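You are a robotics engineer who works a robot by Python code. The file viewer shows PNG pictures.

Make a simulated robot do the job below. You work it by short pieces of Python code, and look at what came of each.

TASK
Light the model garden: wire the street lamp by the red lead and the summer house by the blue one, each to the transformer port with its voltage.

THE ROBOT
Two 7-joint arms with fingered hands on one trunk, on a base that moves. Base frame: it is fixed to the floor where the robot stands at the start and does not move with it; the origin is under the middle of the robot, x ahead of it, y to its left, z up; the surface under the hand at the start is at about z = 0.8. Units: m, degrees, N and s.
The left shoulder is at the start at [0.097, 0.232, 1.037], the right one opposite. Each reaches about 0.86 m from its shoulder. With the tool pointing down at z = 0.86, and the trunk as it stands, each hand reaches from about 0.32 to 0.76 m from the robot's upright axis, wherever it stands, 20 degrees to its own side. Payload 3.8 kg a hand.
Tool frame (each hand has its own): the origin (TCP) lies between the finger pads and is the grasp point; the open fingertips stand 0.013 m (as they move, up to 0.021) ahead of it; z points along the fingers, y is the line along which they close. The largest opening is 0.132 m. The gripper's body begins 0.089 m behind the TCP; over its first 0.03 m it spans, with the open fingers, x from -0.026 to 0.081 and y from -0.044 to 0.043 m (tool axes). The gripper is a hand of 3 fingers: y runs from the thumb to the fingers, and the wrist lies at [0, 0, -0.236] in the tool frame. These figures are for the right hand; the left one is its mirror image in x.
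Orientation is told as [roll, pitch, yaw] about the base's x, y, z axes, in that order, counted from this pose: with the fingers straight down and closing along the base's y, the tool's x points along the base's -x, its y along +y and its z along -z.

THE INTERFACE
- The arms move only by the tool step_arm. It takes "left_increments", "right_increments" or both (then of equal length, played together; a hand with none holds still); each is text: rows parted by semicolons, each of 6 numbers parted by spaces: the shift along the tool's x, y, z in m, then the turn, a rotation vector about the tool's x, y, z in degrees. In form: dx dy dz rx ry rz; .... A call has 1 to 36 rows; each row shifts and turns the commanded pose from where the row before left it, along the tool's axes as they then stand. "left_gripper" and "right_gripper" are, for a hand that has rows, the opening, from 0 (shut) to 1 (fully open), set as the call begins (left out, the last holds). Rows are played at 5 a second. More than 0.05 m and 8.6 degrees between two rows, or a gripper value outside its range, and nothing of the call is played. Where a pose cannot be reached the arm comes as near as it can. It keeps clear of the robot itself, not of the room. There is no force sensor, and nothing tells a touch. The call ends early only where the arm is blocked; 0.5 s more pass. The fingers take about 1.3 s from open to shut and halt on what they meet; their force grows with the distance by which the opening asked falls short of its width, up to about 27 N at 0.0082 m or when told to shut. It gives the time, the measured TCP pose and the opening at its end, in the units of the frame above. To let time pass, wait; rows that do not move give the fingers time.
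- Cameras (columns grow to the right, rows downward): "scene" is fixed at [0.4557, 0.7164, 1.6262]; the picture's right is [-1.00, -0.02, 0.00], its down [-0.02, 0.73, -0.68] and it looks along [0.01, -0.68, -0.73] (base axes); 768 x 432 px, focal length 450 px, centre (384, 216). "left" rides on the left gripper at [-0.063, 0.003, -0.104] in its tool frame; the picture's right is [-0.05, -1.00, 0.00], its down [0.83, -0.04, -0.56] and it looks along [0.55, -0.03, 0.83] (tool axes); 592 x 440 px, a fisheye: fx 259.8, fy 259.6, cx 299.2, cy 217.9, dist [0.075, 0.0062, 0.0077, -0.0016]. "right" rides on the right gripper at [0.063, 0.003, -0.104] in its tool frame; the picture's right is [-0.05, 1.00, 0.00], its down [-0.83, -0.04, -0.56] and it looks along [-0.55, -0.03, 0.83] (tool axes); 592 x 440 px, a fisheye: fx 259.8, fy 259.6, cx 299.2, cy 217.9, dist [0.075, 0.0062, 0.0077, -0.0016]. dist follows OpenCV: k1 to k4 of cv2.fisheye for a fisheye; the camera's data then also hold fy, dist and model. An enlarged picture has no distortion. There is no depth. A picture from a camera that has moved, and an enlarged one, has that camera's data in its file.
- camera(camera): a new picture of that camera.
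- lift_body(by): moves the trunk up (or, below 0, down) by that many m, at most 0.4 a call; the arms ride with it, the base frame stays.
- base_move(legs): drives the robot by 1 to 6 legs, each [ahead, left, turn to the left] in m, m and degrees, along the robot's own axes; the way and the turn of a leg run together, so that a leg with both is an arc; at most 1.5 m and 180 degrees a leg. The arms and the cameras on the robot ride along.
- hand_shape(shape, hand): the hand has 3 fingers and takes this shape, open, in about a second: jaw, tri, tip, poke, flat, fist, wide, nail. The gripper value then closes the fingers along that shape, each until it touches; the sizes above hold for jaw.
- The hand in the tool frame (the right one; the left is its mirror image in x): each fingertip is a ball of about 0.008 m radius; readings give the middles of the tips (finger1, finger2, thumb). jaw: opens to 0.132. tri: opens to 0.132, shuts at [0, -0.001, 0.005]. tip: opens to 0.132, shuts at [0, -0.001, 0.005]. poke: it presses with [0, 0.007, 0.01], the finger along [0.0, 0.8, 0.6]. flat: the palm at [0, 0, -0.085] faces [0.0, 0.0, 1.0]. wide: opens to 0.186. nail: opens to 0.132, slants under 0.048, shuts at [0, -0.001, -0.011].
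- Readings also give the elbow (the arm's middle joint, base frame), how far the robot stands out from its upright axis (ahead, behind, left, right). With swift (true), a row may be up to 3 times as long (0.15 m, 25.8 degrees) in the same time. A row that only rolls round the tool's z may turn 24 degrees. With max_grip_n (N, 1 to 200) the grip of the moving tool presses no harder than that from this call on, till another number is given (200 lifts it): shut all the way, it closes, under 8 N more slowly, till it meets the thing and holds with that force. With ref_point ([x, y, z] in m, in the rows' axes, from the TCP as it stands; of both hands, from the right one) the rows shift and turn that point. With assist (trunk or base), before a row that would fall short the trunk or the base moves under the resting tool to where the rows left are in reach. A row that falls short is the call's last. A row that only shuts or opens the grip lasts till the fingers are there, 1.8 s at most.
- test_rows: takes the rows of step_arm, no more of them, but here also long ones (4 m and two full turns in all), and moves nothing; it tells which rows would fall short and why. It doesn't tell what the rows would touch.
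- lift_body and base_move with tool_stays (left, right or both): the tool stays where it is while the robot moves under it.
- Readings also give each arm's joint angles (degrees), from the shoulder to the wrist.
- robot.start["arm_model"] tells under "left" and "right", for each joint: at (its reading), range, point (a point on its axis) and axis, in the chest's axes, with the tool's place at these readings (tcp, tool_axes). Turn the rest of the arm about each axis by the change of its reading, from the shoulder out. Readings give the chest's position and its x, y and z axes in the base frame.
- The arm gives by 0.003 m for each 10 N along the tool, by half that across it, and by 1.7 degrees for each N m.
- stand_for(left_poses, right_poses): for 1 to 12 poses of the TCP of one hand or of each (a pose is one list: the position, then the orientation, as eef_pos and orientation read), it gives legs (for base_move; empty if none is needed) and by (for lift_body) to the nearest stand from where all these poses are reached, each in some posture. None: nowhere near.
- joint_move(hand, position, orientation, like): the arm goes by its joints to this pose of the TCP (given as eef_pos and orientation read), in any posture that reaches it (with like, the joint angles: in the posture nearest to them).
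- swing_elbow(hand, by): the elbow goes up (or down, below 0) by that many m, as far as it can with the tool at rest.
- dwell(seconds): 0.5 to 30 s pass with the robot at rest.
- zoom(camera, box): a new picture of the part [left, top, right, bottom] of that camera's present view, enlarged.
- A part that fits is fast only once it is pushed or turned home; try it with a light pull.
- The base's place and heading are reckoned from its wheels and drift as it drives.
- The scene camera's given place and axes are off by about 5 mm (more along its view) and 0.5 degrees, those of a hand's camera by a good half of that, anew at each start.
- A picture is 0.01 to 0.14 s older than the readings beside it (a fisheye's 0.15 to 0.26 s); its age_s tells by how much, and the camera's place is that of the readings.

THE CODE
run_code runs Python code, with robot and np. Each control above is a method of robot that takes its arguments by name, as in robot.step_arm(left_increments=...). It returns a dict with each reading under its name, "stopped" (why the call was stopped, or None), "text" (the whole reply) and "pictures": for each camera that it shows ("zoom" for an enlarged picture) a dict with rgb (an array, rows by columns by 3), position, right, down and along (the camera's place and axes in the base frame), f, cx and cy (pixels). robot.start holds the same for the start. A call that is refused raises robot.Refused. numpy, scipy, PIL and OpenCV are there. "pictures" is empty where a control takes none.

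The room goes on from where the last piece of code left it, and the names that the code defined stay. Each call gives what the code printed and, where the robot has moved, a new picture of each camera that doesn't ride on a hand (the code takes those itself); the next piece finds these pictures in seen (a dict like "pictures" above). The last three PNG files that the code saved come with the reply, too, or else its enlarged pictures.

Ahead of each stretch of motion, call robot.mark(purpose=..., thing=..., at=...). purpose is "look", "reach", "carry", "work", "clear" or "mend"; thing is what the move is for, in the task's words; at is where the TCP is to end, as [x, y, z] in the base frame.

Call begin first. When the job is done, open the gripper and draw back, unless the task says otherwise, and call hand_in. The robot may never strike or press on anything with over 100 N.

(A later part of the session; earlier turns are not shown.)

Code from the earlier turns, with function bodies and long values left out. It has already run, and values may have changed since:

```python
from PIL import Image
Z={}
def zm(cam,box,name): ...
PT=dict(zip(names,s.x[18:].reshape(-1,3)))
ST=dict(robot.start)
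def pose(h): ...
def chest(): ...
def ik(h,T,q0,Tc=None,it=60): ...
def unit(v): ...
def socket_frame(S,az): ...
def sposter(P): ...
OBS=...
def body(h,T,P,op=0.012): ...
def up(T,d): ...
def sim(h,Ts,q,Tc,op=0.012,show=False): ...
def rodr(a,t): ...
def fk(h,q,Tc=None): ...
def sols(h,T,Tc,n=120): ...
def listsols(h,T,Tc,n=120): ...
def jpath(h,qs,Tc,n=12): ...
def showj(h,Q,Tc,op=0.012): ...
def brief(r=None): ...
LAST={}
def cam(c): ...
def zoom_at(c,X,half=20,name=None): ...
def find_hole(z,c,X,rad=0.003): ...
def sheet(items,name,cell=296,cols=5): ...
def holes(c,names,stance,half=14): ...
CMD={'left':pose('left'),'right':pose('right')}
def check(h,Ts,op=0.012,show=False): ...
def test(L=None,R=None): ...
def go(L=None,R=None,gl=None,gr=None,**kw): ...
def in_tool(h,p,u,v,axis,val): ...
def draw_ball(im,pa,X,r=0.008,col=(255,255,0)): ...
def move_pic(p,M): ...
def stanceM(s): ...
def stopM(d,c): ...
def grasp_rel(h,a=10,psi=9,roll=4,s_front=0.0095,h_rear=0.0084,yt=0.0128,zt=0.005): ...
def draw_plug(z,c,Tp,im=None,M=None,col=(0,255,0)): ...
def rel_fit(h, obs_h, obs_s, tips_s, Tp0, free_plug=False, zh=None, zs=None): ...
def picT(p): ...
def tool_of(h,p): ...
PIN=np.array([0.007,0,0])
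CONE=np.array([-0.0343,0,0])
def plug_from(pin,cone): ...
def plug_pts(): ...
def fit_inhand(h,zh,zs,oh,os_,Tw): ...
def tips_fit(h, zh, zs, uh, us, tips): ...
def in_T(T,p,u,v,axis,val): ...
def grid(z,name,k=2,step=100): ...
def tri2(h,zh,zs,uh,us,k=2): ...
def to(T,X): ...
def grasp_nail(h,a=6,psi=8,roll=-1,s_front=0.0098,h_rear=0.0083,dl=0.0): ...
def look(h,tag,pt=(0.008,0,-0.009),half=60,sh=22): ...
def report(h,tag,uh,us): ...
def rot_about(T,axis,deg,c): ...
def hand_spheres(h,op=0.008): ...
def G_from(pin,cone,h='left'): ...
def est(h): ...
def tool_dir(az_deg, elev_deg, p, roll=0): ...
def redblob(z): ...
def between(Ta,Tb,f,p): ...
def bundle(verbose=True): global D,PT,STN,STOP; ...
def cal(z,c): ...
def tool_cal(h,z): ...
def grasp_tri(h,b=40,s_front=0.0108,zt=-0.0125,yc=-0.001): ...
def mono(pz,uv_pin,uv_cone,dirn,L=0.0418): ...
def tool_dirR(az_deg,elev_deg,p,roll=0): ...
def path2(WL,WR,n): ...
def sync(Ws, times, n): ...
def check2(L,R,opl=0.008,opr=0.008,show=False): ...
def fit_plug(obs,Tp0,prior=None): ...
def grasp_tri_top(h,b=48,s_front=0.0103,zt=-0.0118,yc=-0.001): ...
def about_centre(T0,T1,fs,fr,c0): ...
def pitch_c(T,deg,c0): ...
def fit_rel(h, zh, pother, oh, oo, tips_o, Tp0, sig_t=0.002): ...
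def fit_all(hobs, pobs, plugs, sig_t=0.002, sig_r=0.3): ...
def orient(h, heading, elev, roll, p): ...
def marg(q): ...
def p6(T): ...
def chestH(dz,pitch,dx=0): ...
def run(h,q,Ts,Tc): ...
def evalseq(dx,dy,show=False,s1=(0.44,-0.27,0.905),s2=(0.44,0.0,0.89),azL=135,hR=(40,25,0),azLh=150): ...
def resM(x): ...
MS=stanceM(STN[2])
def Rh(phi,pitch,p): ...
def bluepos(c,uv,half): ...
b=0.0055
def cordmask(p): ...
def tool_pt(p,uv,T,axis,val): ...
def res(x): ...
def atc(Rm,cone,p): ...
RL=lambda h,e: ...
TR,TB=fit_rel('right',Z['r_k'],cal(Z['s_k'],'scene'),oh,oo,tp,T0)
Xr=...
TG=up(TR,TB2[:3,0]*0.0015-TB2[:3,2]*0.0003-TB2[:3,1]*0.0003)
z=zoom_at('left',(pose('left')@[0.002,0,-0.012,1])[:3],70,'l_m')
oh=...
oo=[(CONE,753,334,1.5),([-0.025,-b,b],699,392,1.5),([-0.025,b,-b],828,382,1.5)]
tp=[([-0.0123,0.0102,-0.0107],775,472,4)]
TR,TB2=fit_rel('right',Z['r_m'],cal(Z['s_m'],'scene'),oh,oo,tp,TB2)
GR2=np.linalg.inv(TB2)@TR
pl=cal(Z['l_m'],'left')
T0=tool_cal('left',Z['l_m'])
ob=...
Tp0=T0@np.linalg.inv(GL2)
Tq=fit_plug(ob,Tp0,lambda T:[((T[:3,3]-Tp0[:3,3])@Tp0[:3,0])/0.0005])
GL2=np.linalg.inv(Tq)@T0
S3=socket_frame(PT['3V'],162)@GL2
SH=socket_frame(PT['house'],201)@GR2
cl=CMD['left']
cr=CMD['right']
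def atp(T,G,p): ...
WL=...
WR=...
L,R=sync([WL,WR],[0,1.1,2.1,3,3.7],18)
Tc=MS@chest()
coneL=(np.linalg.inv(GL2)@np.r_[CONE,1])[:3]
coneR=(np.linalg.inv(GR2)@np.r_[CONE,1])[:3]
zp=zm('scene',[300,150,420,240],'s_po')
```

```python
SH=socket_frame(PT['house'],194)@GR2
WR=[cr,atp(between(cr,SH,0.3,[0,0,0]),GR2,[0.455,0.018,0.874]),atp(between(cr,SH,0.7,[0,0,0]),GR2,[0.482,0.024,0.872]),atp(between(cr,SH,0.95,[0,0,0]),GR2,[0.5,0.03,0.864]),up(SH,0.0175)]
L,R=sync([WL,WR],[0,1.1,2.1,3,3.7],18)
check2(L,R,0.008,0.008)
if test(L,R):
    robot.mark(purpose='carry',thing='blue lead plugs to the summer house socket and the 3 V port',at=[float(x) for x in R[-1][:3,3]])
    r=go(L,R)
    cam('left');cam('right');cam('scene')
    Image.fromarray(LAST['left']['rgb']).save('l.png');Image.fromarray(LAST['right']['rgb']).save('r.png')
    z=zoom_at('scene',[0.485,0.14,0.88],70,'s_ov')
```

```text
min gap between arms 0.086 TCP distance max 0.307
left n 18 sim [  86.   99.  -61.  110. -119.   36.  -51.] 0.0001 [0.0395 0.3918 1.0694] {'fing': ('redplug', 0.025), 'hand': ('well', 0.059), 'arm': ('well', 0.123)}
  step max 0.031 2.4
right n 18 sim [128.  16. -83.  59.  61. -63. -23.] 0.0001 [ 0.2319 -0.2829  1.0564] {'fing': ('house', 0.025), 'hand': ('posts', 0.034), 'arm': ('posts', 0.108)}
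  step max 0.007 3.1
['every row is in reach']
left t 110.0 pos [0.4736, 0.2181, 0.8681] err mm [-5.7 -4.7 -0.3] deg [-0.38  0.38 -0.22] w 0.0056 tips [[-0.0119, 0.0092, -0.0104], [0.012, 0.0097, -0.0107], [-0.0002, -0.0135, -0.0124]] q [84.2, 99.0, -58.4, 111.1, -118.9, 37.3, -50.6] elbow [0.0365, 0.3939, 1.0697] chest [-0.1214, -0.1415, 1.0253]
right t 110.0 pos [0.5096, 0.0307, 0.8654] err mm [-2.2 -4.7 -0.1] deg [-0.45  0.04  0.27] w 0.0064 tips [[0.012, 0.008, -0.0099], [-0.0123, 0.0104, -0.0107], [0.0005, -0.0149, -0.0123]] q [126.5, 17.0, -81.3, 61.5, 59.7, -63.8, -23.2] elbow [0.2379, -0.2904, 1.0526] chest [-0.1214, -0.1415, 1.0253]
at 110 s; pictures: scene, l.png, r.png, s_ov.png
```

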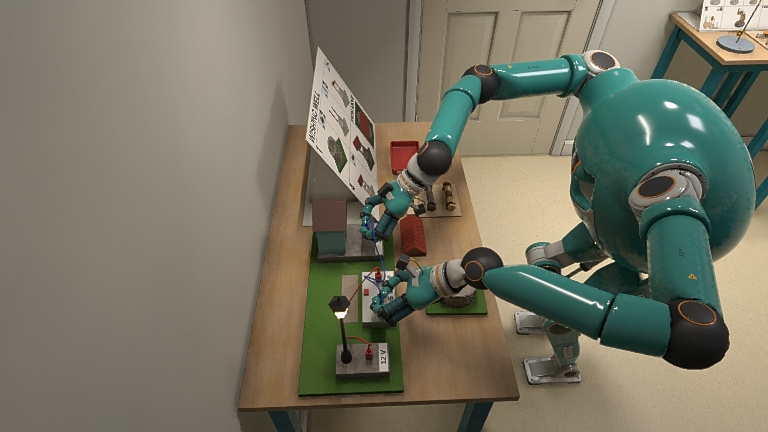

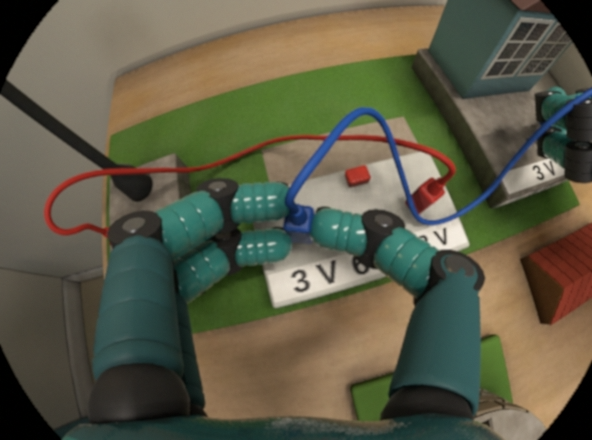

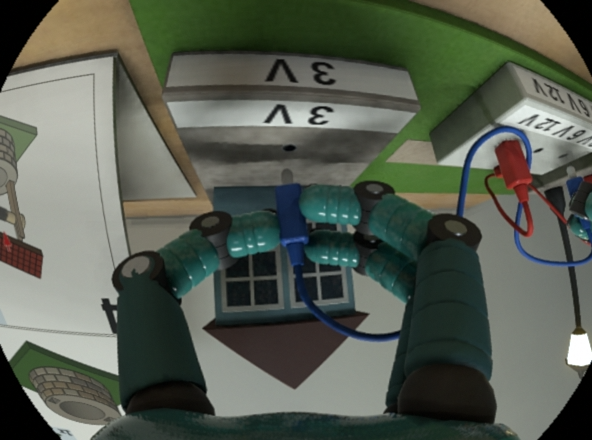

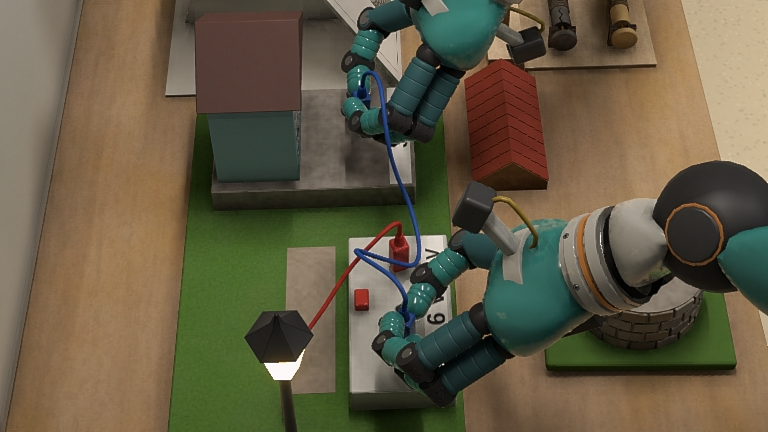

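```python
MSi=np.linalg.inv(MS)
def rd(X): return (MSi@np.r_[X,1])[:3]
z=zoom_at('left',rd(PT['3V']+[0,0,0.022]),42,'l_a');grid(z,'l_a.png')
z=zm('right',[540,150,592,202],'rl_a');grid(z,'rl_a.png')
z=zoom_at('scene',PT['3V']+[0,0,0.02],22,'sl_a');grid(z,'sl_a.png')
```

```text
at 110 s; pictures: l_a.png, rl_a.png, sl_a.png
```

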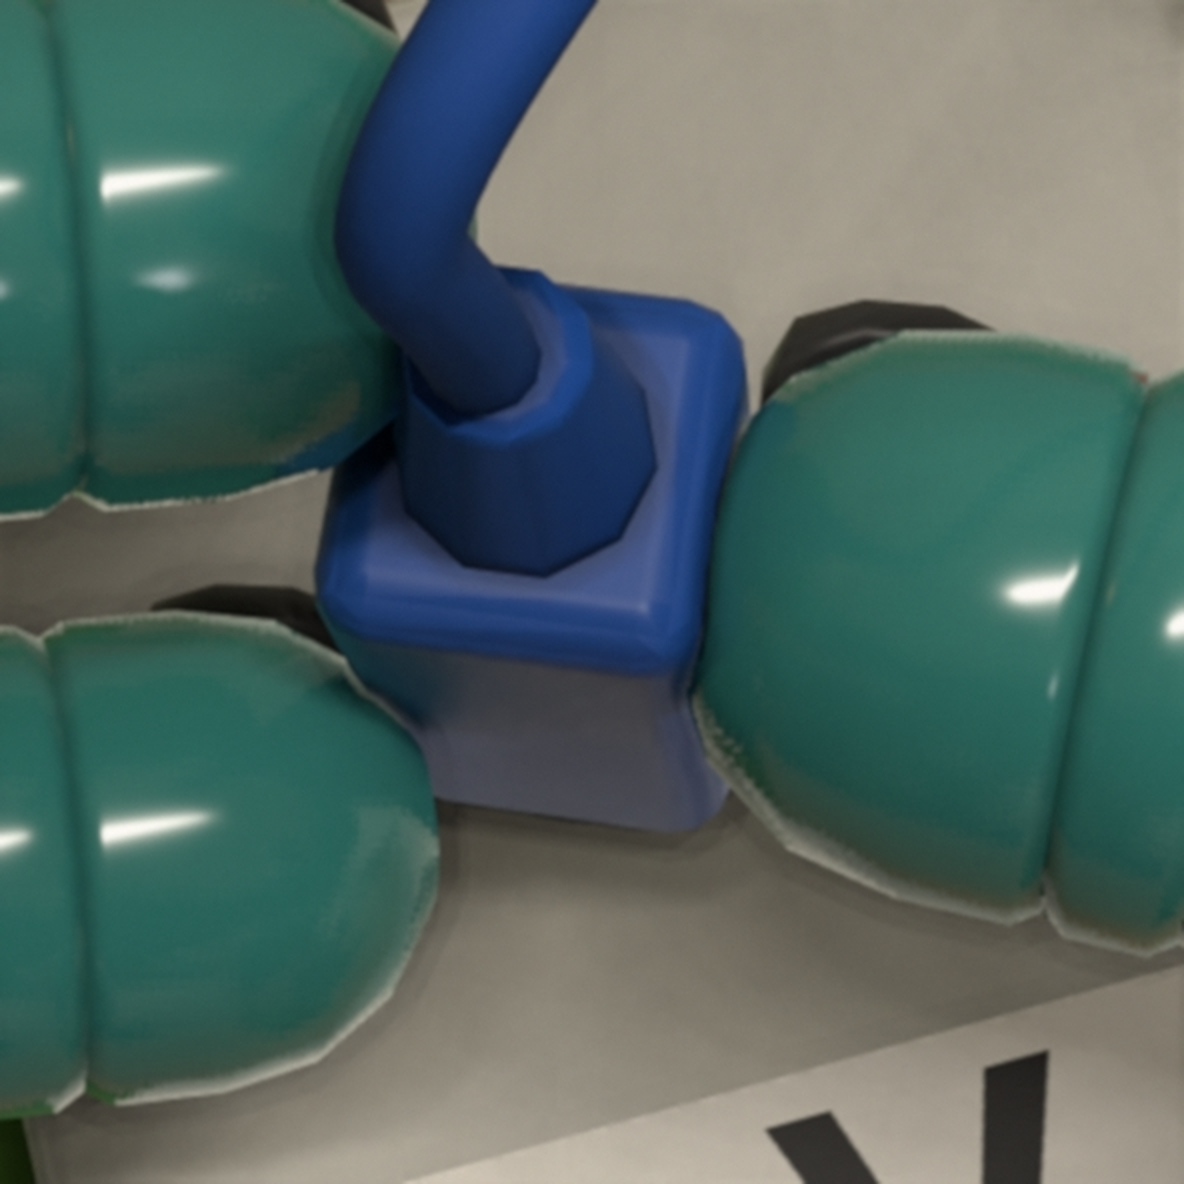

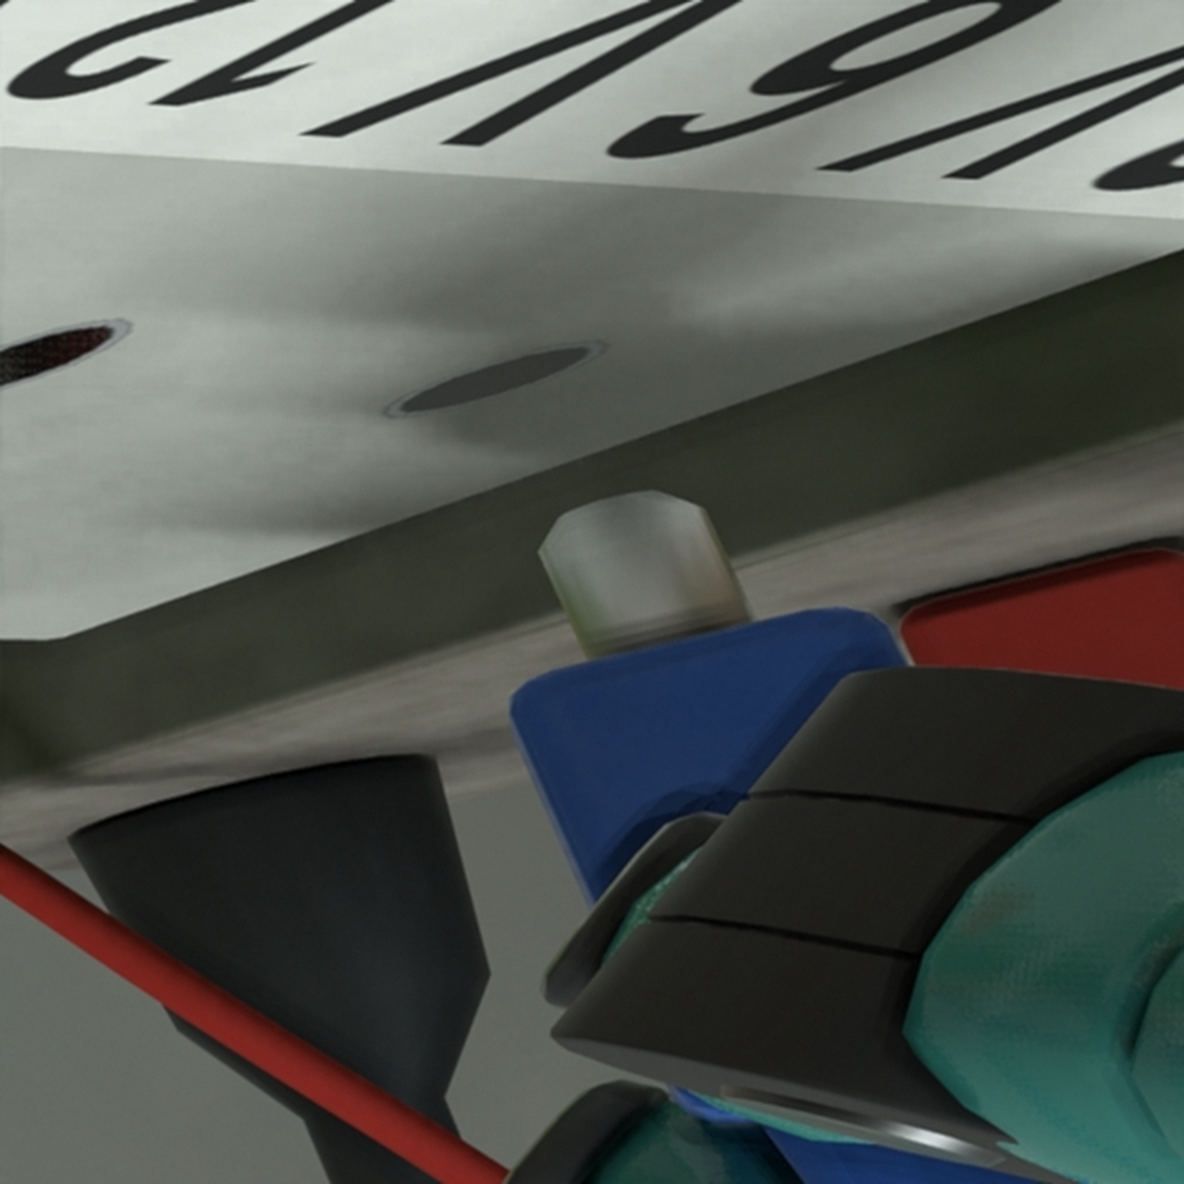

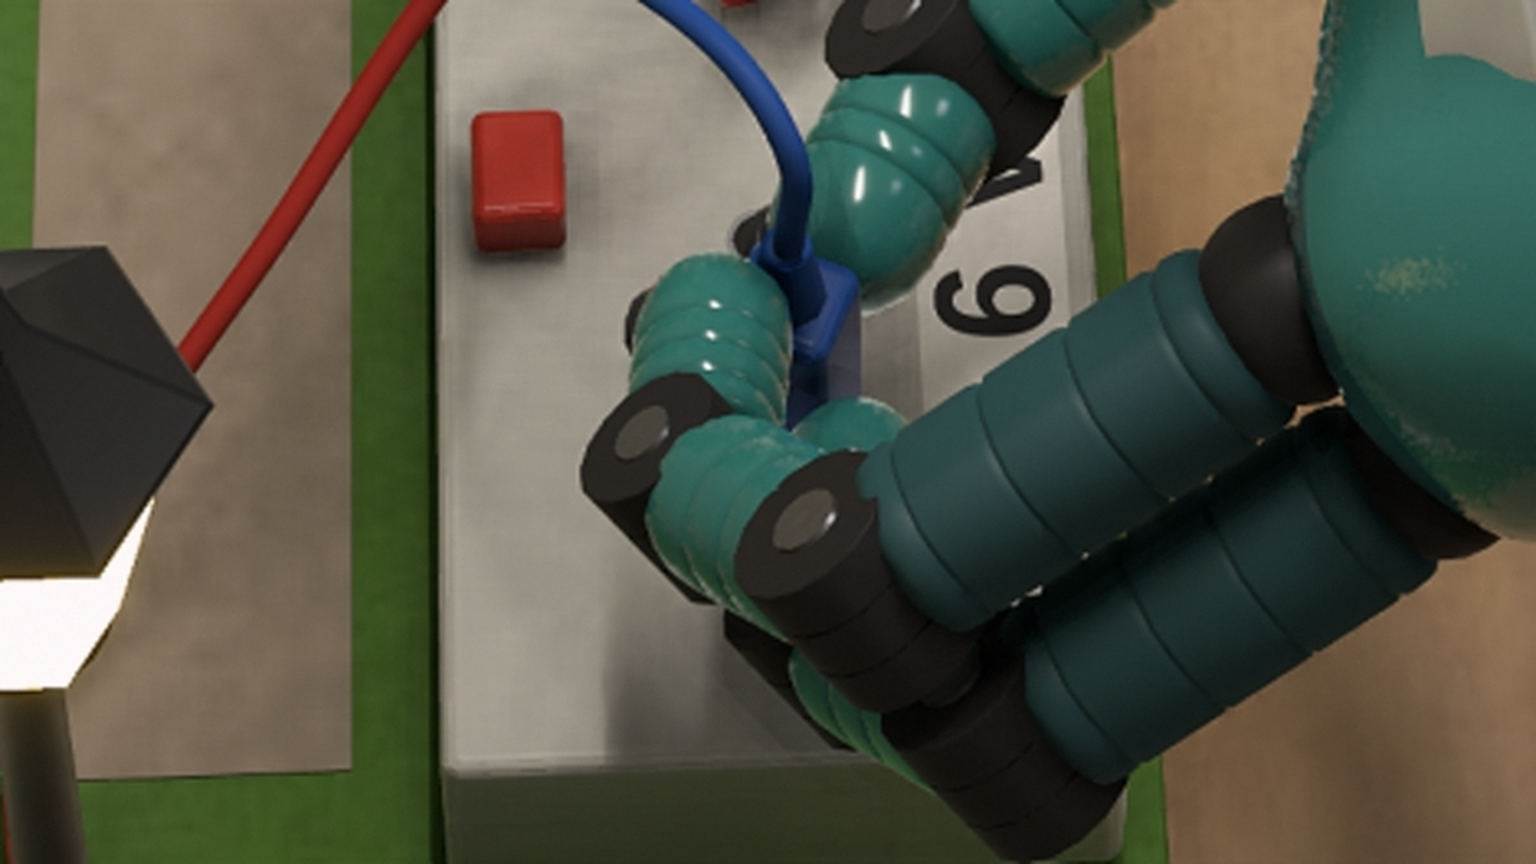

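```python
z=zoom_at('right',rd(PT['house']+[0,0,0.022]),62,'r_a');grid(z,'r_a.png')
z=zm('left',[520,100,580,160],'lr_a');grid(z,'lr_a.png')
z=zoom_at('scene',PT['house']+[0,0,0.02],22,'sr_a');grid(z,'sr_a.png')
```

```text
at 110 s; pictures: r_a.png, lr_a.png, sr_a.png
```

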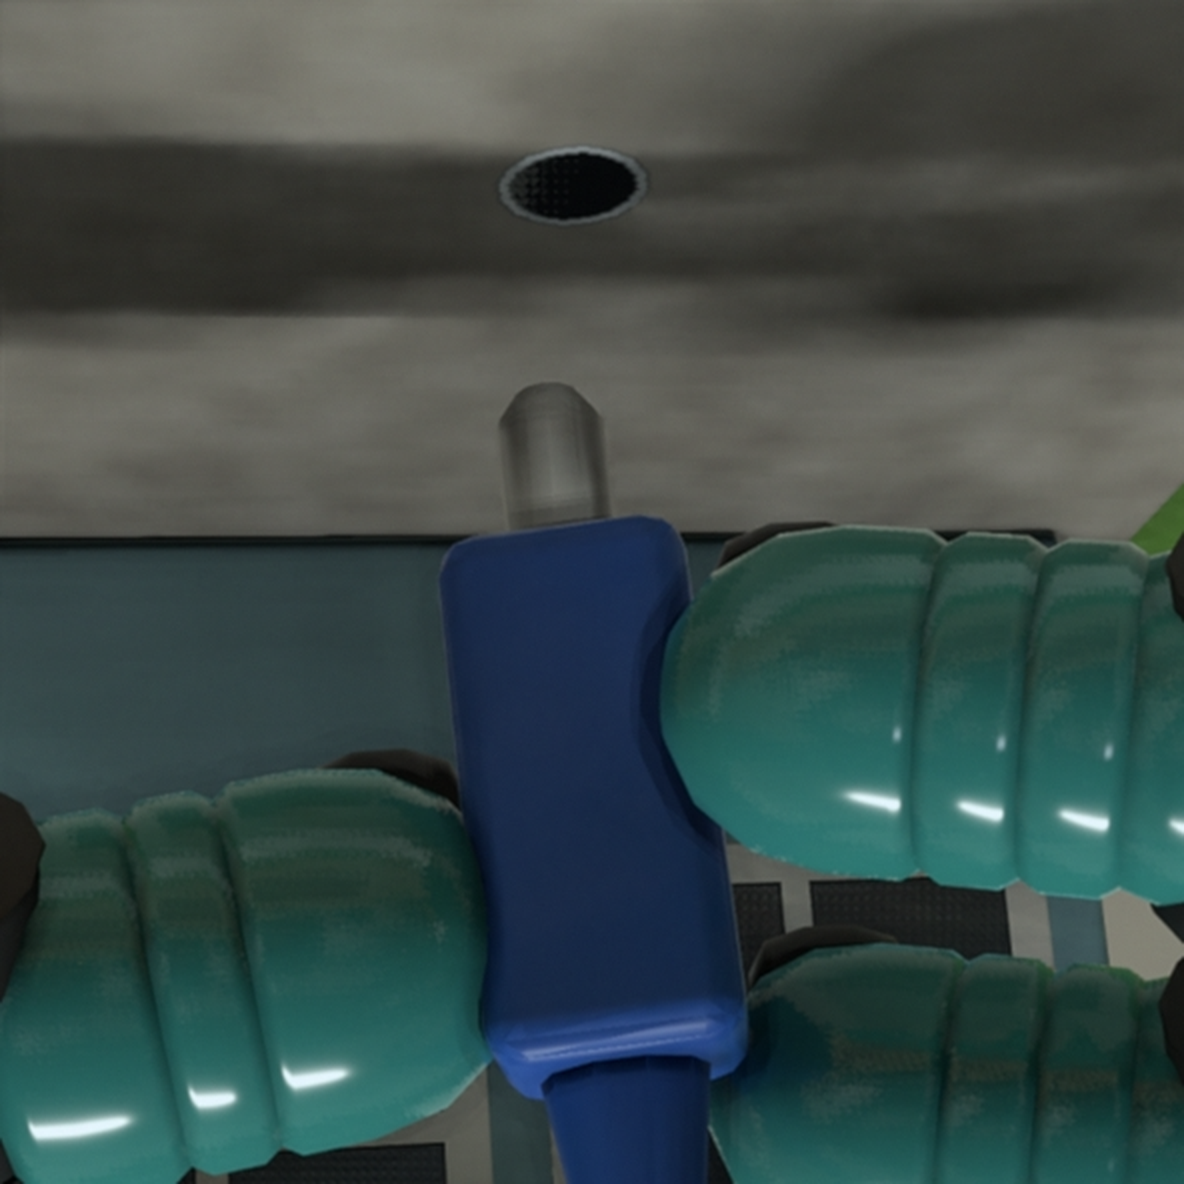

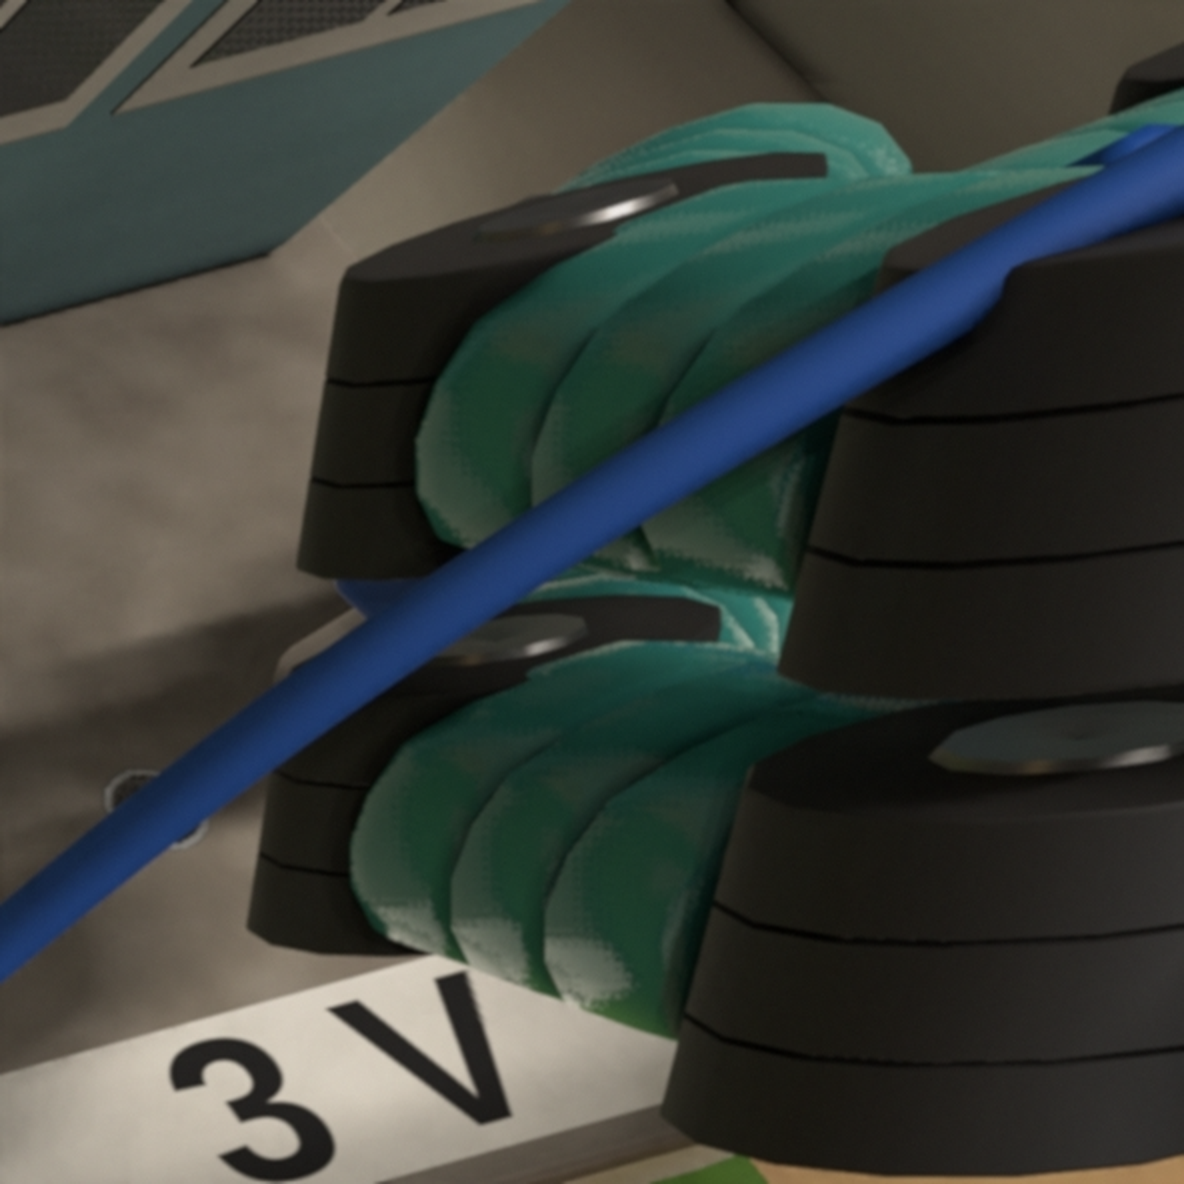

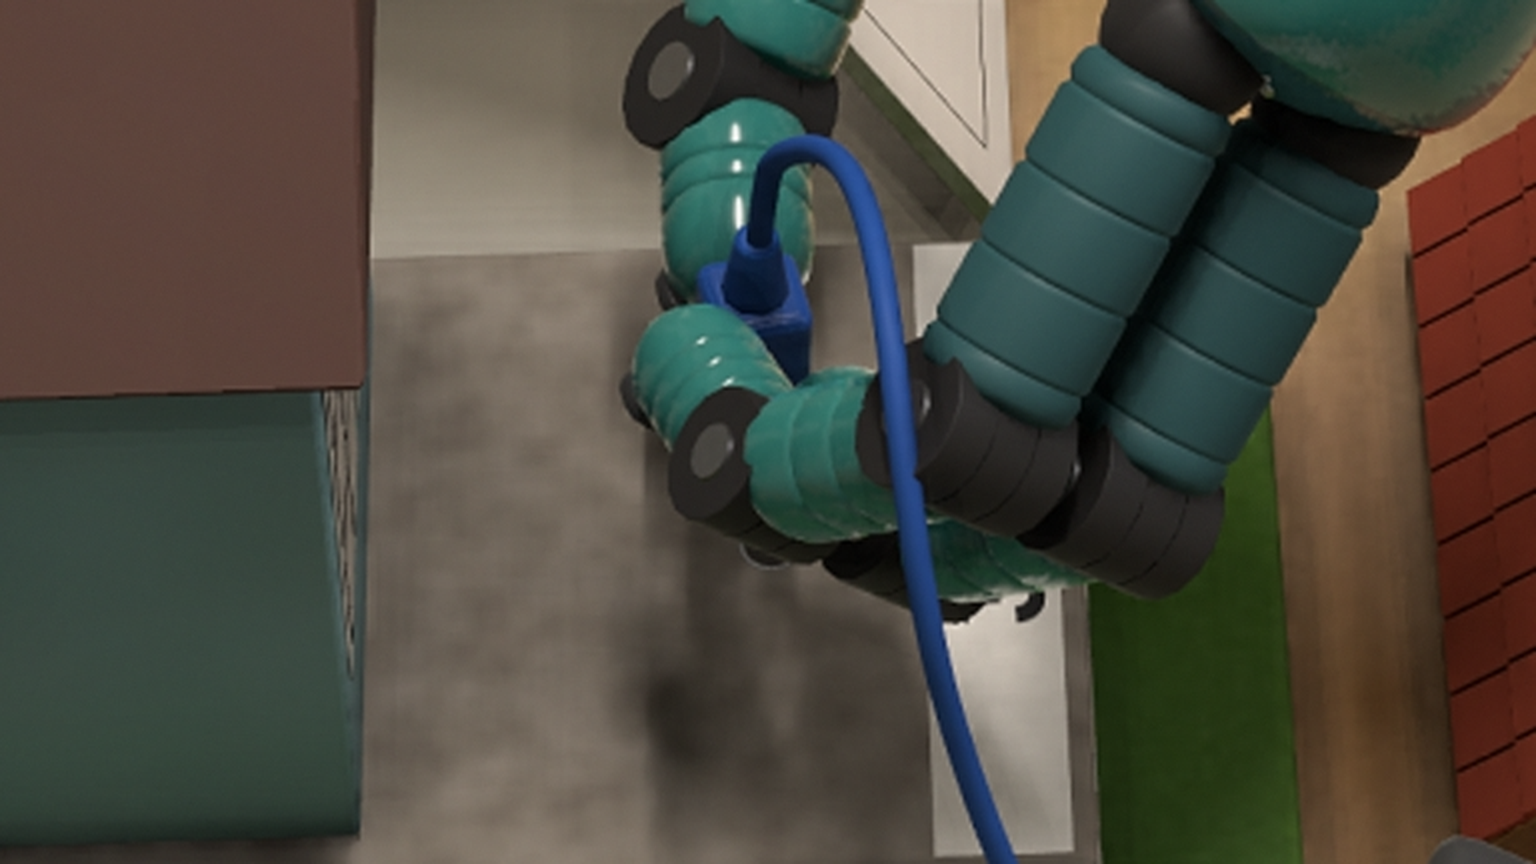

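```python
hob=[('house','right',Z['r_a'],574/2,185/2,0.7),('3V','right',Z['rl_a'],497/2,379/2,1.5),('house','left',Z['lr_a'],157/2,809/2,2),('house','scene',Z['sr_a'],770/2,547/2,1.5)]
TpL=tool_cal('left',Z['l_a'])@np.linalg.inv(GL2);TpR=tool_cal('right',Z['r_a'])@np.linalg.inv(GR2)
pob=[('L','left',Z['l_a'],[-0.0253,0,0],530,472,3),('L','left',Z['l_a'],[-0.0003,0,-0.0057],567,816,3),('L','left',Z['l_a'],CONE,497,355,4),
('L','left',Z['l_a'],[-0.0247,b,-b],330,615,6),('L','left',Z['l_a'],[-0.0247,-b,-b],680,655,6),('L','left',Z['l_a'],[-0.0247,-b,b],730,315,6),
('L','right',Z['rl_a'],PIN,621,532,3),('L','right',Z['rl_a'],[0.001,0,0],668,640,5),('L','right',Z['rl_a'],[-0.0004,-b,b],515,698,5),
('L','scene',Z['sl_a'],CONE,788,252,1.5),('L','scene',Z['sl_a'],[-0.025,-b,-b],858,278,2),('L','scene',Z['sl_a'],[-0.025,b,-b],820,357,2),
('R','right',Z['r_a'],PIN,551,424,2),('R','right',Z['r_a'],[-0.0003,0,-0.0057],560,525,2),('R','right',Z['r_a'],[-0.0249,0,-0.0056],618,1030,3),
('R','right',Z['r_a'],[-0.004,-0.0059,-0.005],444,610,4),('R','right',Z['r_a'],[-0.021,0.0059,-0.005],738,940,4),
('R','left',Z['lr_a'],[-0.0004,b,b],337,583,5),
('R','scene',Z['sr_a'],CONE,758,240,1.5),('R','scene',Z['sr_a'],[-0.025,-b,b],700,272,2),('R','scene',Z['sr_a'],[-0.025,b,-b],809,318,2)]
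M,T=fit_all(hob,pob,{'L':TpL,'R':TpR})
for k,n in(('L','3V'),('R','house')):
    tip=(T[k]@[0.0095,0,0,1])[:3]
    print(k,'tip-hole mm',((tip-PT[n])*1000).round(1),'axis',T[k][:3,0].round(3),'z',T[k][:3,2].round(3))
TL=M['left']@tool_cal('left',Z['l_a']);TR=M['right']@tool_cal('right',Z['r_a'])
print((np.linalg.inv(T['L'])@TL).round(4));print((np.linalg.inv(T['R'])@TR).round(4))
print(TL[:3,3],TR[:3,3],CMD['left'][:3,3],CMD['right'][:3,3])
```

```text
res [-0.1  0.1 -0.   0.2  0.4 -0.1  0.6  1. ] [-0.4 -1.8  0.1 -0.1  0.1  1.3 -0.8  0.7  0.7  0.9  0.4 -0.1  0.3  0.9  0.2 -0.6 -0.4 -1.6 -0.4 -0.4  0.3 -1.1 -0.   1.4  0.4  0.9 -0.4 -1.7  0.2  1.  -0.2
  0.5  0.5 -0.5 -0.6  0.4 -0.9 -0.1 -0.4 -1.6  1.   0.4]
left [-0.8 -0.5  2.1] [-0.15 -0.05 -0.14]
right [-2.6 -1.1  1.3] [-0.01 -0.1   0.06]
scene [ 0.  -0.   0.1] [-0.02 -0.01  0.01]
L tip-hole mm [-1.8 -0.8  8.9] axis [-0.008 -0.026 -1.   ] z [ 0.94  -0.341  0.002]
R tip-hole mm [ 1.5 -1.7 10.2] axis [ 0.028 -0.039 -0.999] z [0.963 0.267 0.017]
[[ 0.7672 -0.1282  0.6285 -0.0127]
 [ 0.0303  0.986   0.1642  0.0025]
 [-0.6407 -0.1069  0.7603  0.0068]
 [ 0.      0.      0.      1.    ]]
[[ 0.6559 -0.0826  0.7503 -0.0099]
 [ 0.0563  0.9966  0.0605  0.0021]
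 [-0.7528  0.0026  0.6583  0.0089]
 [ 0.      0.      0.      1.    ]]
[0.4773 0.2226 0.8688] [0.5136 0.0348 0.8674] [0.4793 0.2228 0.8684] [0.5118 0.0354 0.8655]
at 110 s; pictures: none, as the robot has not moved
```

```python
GL2=np.linalg.inv(T['L'])@TL;GR2=np.linalg.inv(T['R'])@TR
CMD['left']=TL;CMD['right']=TR
S3=socket_frame(PT['3V'],161)@GL2;SH=socket_frame(PT['house'],195)@GR2
def ins(c,S):
    h0=c[2,3]-S[2,3];out=[]
    for f,h in((0.35,h0-0.0012),(0.8,0.0155),(1,0.0135),(1,0.0118),(1,0.0098),(1,0.0075),(1,0.0058)):
        p=c[:3,3]*(1-f)+S[:3,3]*f;p[2]=S[2,3]+h;out.append(between(c,S,f,p))
    return out
L=ins(TL,S3);R=ins(TR,SH)
robot.mark(purpose='carry',thing='blue lead plugs into the summer house socket and the 3 V port',at=[float(x) for x in R[-1][:3,3]])
r=go(L,R)
cam('left');cam('right');cam('scene')
z=zoom_at('right',rd(PT['3V']+[0,0,0.008]),22,'rl_b');grid(z,'rl_b.png')
z=zoom_at('right',rd(PT['house']+[0,0,0.014]),50,'r_b');grid(z,'r_b.png')
z=zoom_at('left',rd(PT['3V']+[0,0,0.015]),42,'l_b');grid(z,'l_b.png')
```

```text
left t 111.7 pos [0.4762, 0.2163, 0.8575] err mm [-2.8 -6.6  1.2] deg [ 0.44 -0.07  0.42] w 0.0055 tips [[-0.0119, 0.0092, -0.0104], [0.012, 0.0097, -0.0107], [-0.0002, -0.0135, -0.0124]] q [85.7, 97.4, -61.6, 111.7, -125.8, 38.8, -45.1] elbow [0.0445, 0.3913, 1.0629] chest [-0.1233, -0.1415, 1.0262]
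right t 111.7 pos [0.5083, 0.0297, 0.8533] err mm [-4.4 -6.  -0.2] deg [ 0.42 -0.14 -0.38] w 0.0064 tips [[0.0117, 0.0093, -0.0111], [-0.0123, 0.0104, -0.0107], [0.0004, -0.0147, -0.0136]] q [124.7, 17.4, -80.7, 62.0, 59.3, -62.2, -21.6] elbow [0.2362, -0.2949, 1.0435] chest [-0.1233, -0.1415, 1.0262]
at 112 s; pictures: scene, rl_b.png, r_b.png, l_b.png
```

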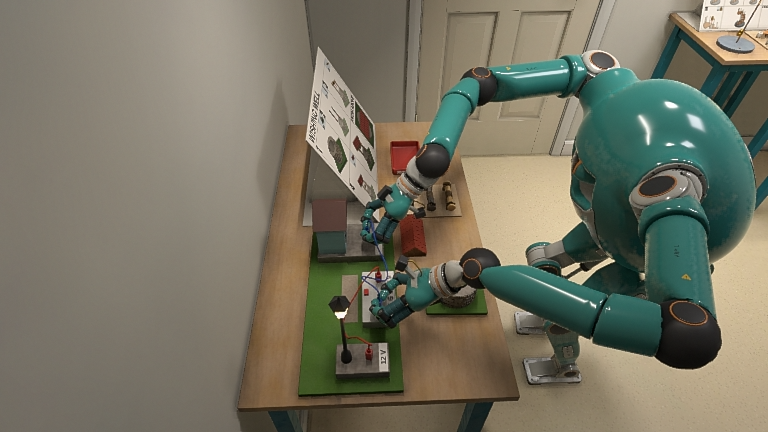

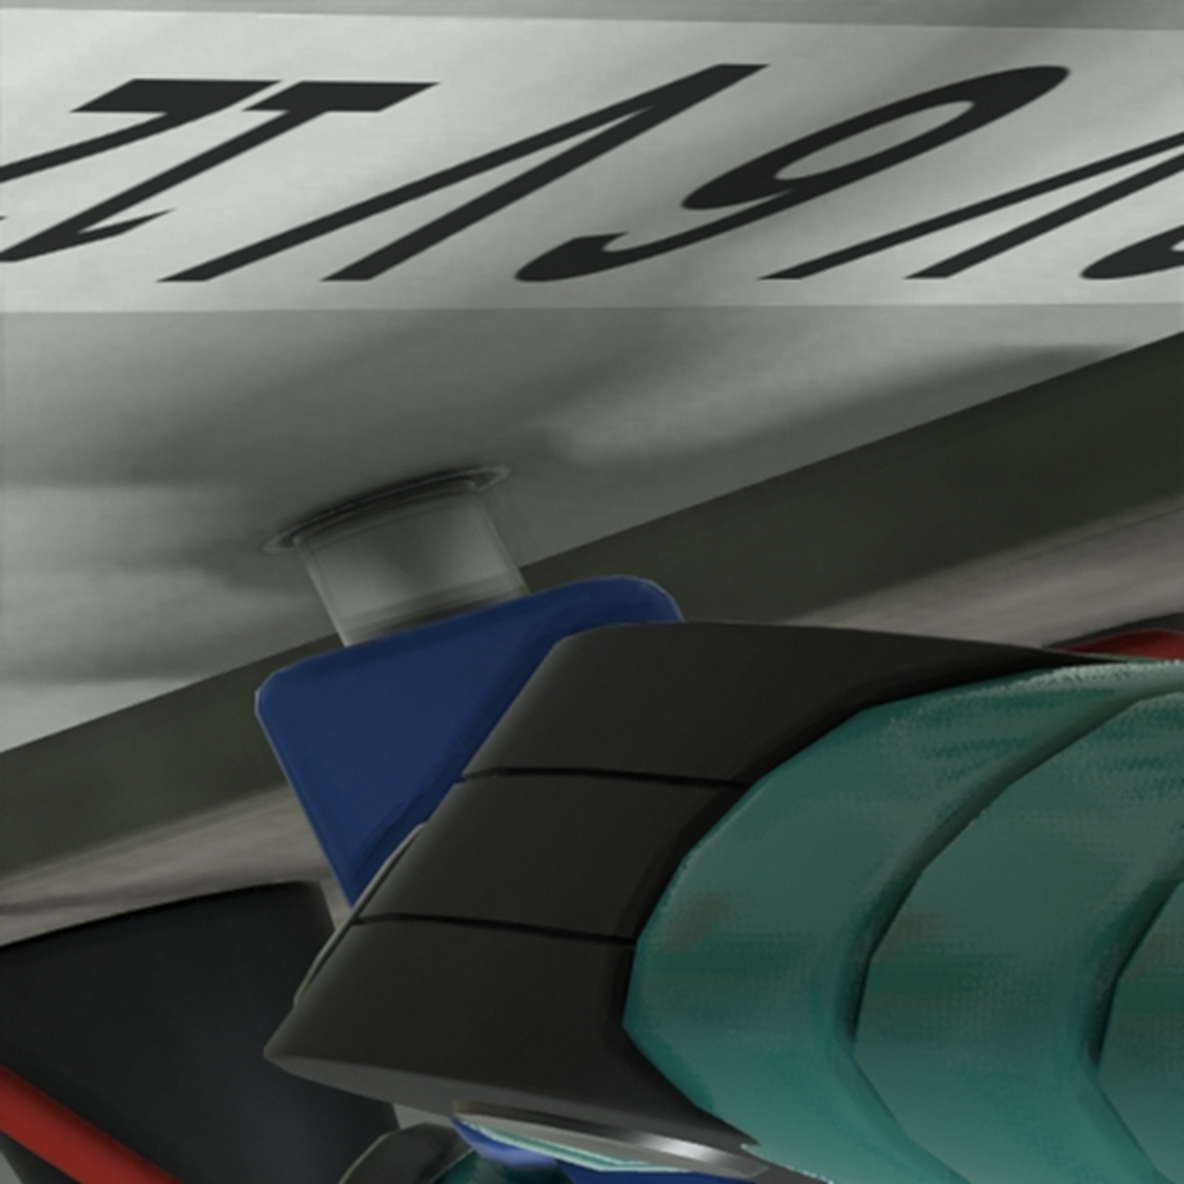

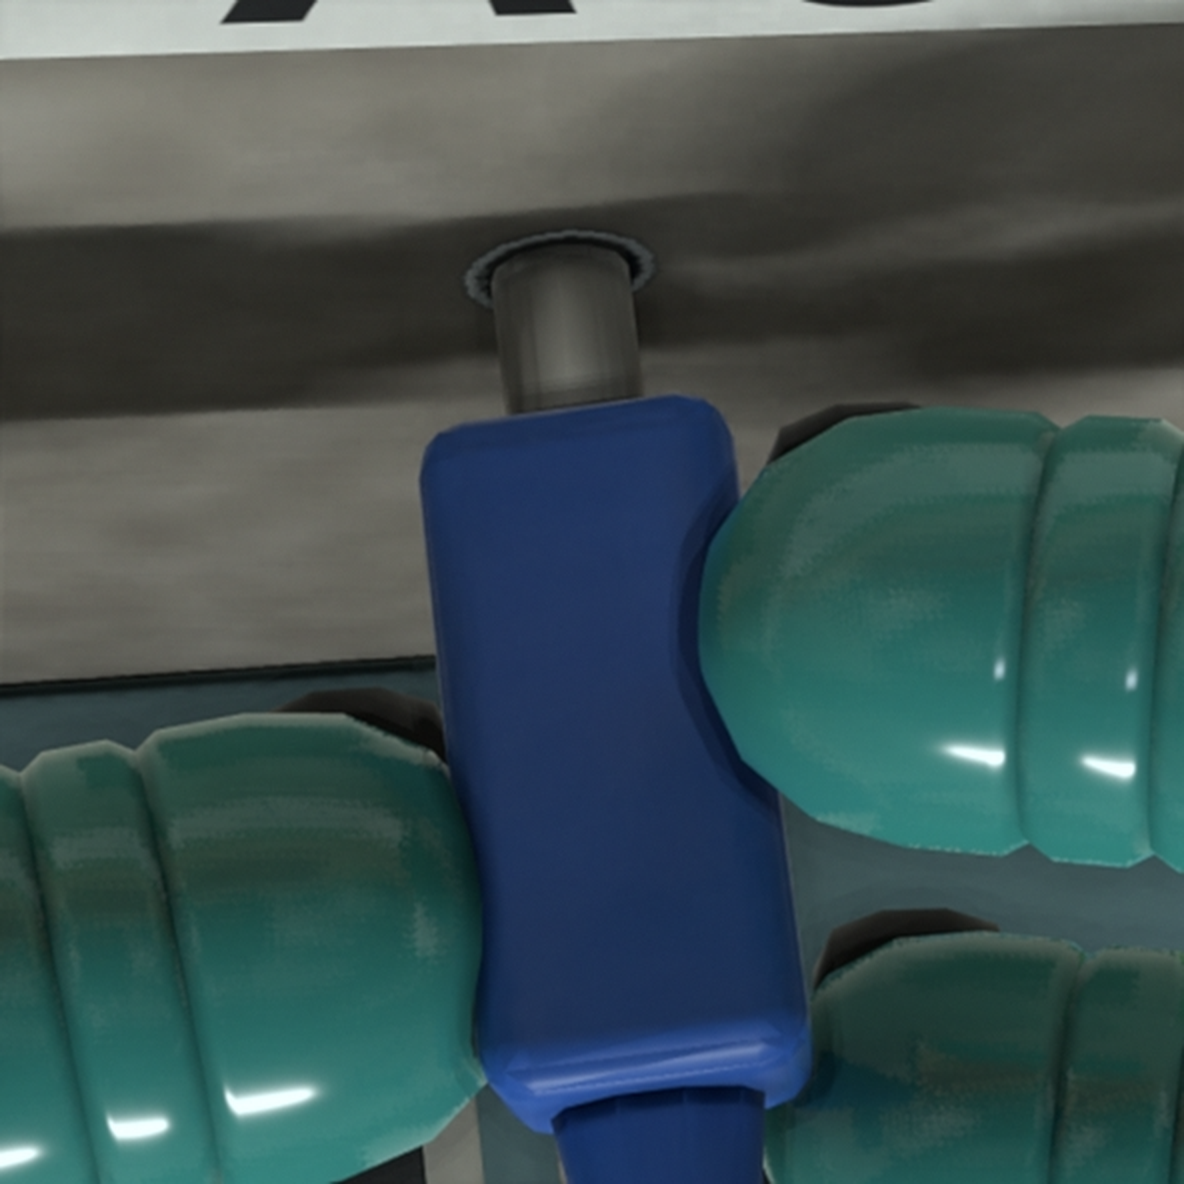

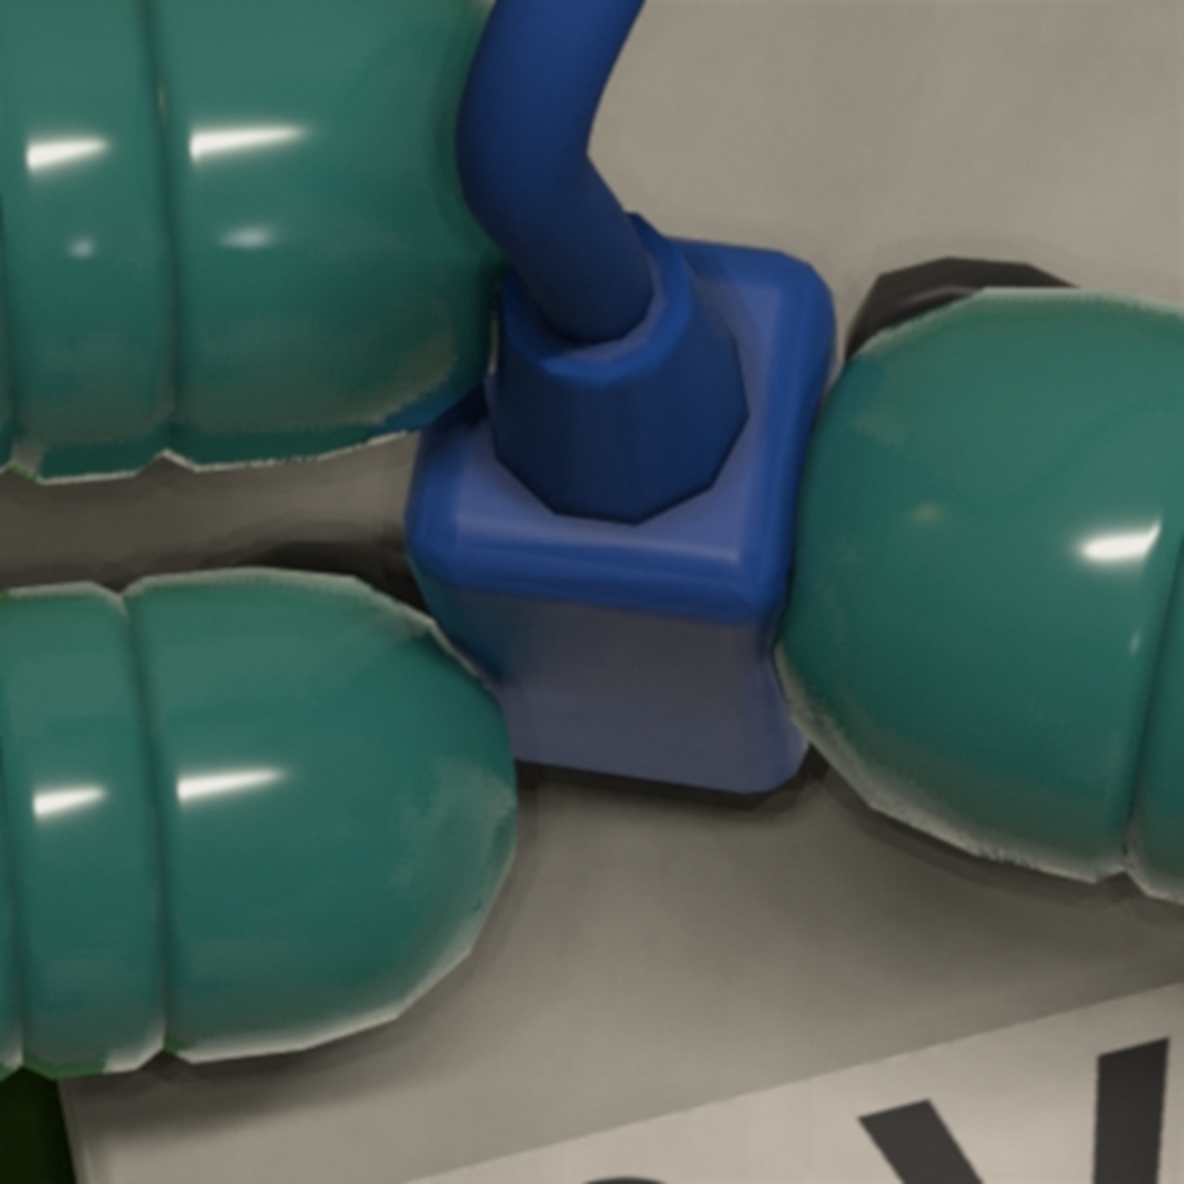

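```python
c=CMD['left'];d=CMD['right']
hl=unit(np.r_[c[:2,2],0]);hr=unit(np.r_[d[:2,2],0])
pr_=[0,0.0015,0.004,0.0065,0.0088,0.0108,0.0121,0.0125,0.0125,0.0125]
pl_=[0,0,0,0.0015,0.004,0.0065,0.0088,0.0105,0.0115,0.0118]
R=[up(d,-hr*0.0009*min(1,z/0.005)+[0,0,-z]) for z in pr_];L=[up(c,-hl*0.0012*min(1,z/0.005)+[0,0,-z]) for z in pl_]
robot.mark(purpose='work',thing='press the blue lead plugs home in the summer house socket and the 3 V port',at=[float(x) for x in R[-1][:3,3]])
r=go(L,R,gl=0,gr=0,max_grip_n=13)
cam('left');cam('right');cam('scene')
z=zoom_at('right',rd(PT['3V']+[0,0,0.008]),22,'rl_c');grid(z,'rl_c.png')
z=zoom_at('right',rd(PT['house']+[0,0,0.014]),50,'r_c');grid(z,'r_c.png')
Image.fromarray(LAST['left']['rgb']).save('l.png')
```

```text
left t 113.9 pos [0.4752, 0.2169, 0.8494] err mm [-2.6 -6.2  4.9] deg [ 0.34 -0.46  0.3 ] w 0.0054 tips [[-0.0119, 0.0092, -0.0104], [0.012, 0.0097, -0.0107], [-0.0003, -0.0128, -0.0121]] q [84.4, 97.2, -61.6, 111.8, -128.0, 37.8, -43.6] elbow [0.0449, 0.3947, 1.0625] chest [-0.1237, -0.1423, 1.0262]
right t 113.9 pos [0.5086, 0.031, 0.8456] err mm [-3.2 -4.4  4.6] deg [ 0.36 -0.25 -0.45] w 0.0068 tips [[0.0117, 0.0093, -0.0111], [-0.0121, 0.0085, -0.0106], [-0.0006, -0.0137, -0.0128]] q [123.9, 17.0, -80.9, 61.7, 58.5, -61.8, -21.2] elbow [0.2384, -0.2942, 1.0395] chest [-0.1237, -0.1423, 1.0262]
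at 114 s; pictures: scene, rl_c.png, r_c.png, l.png
```

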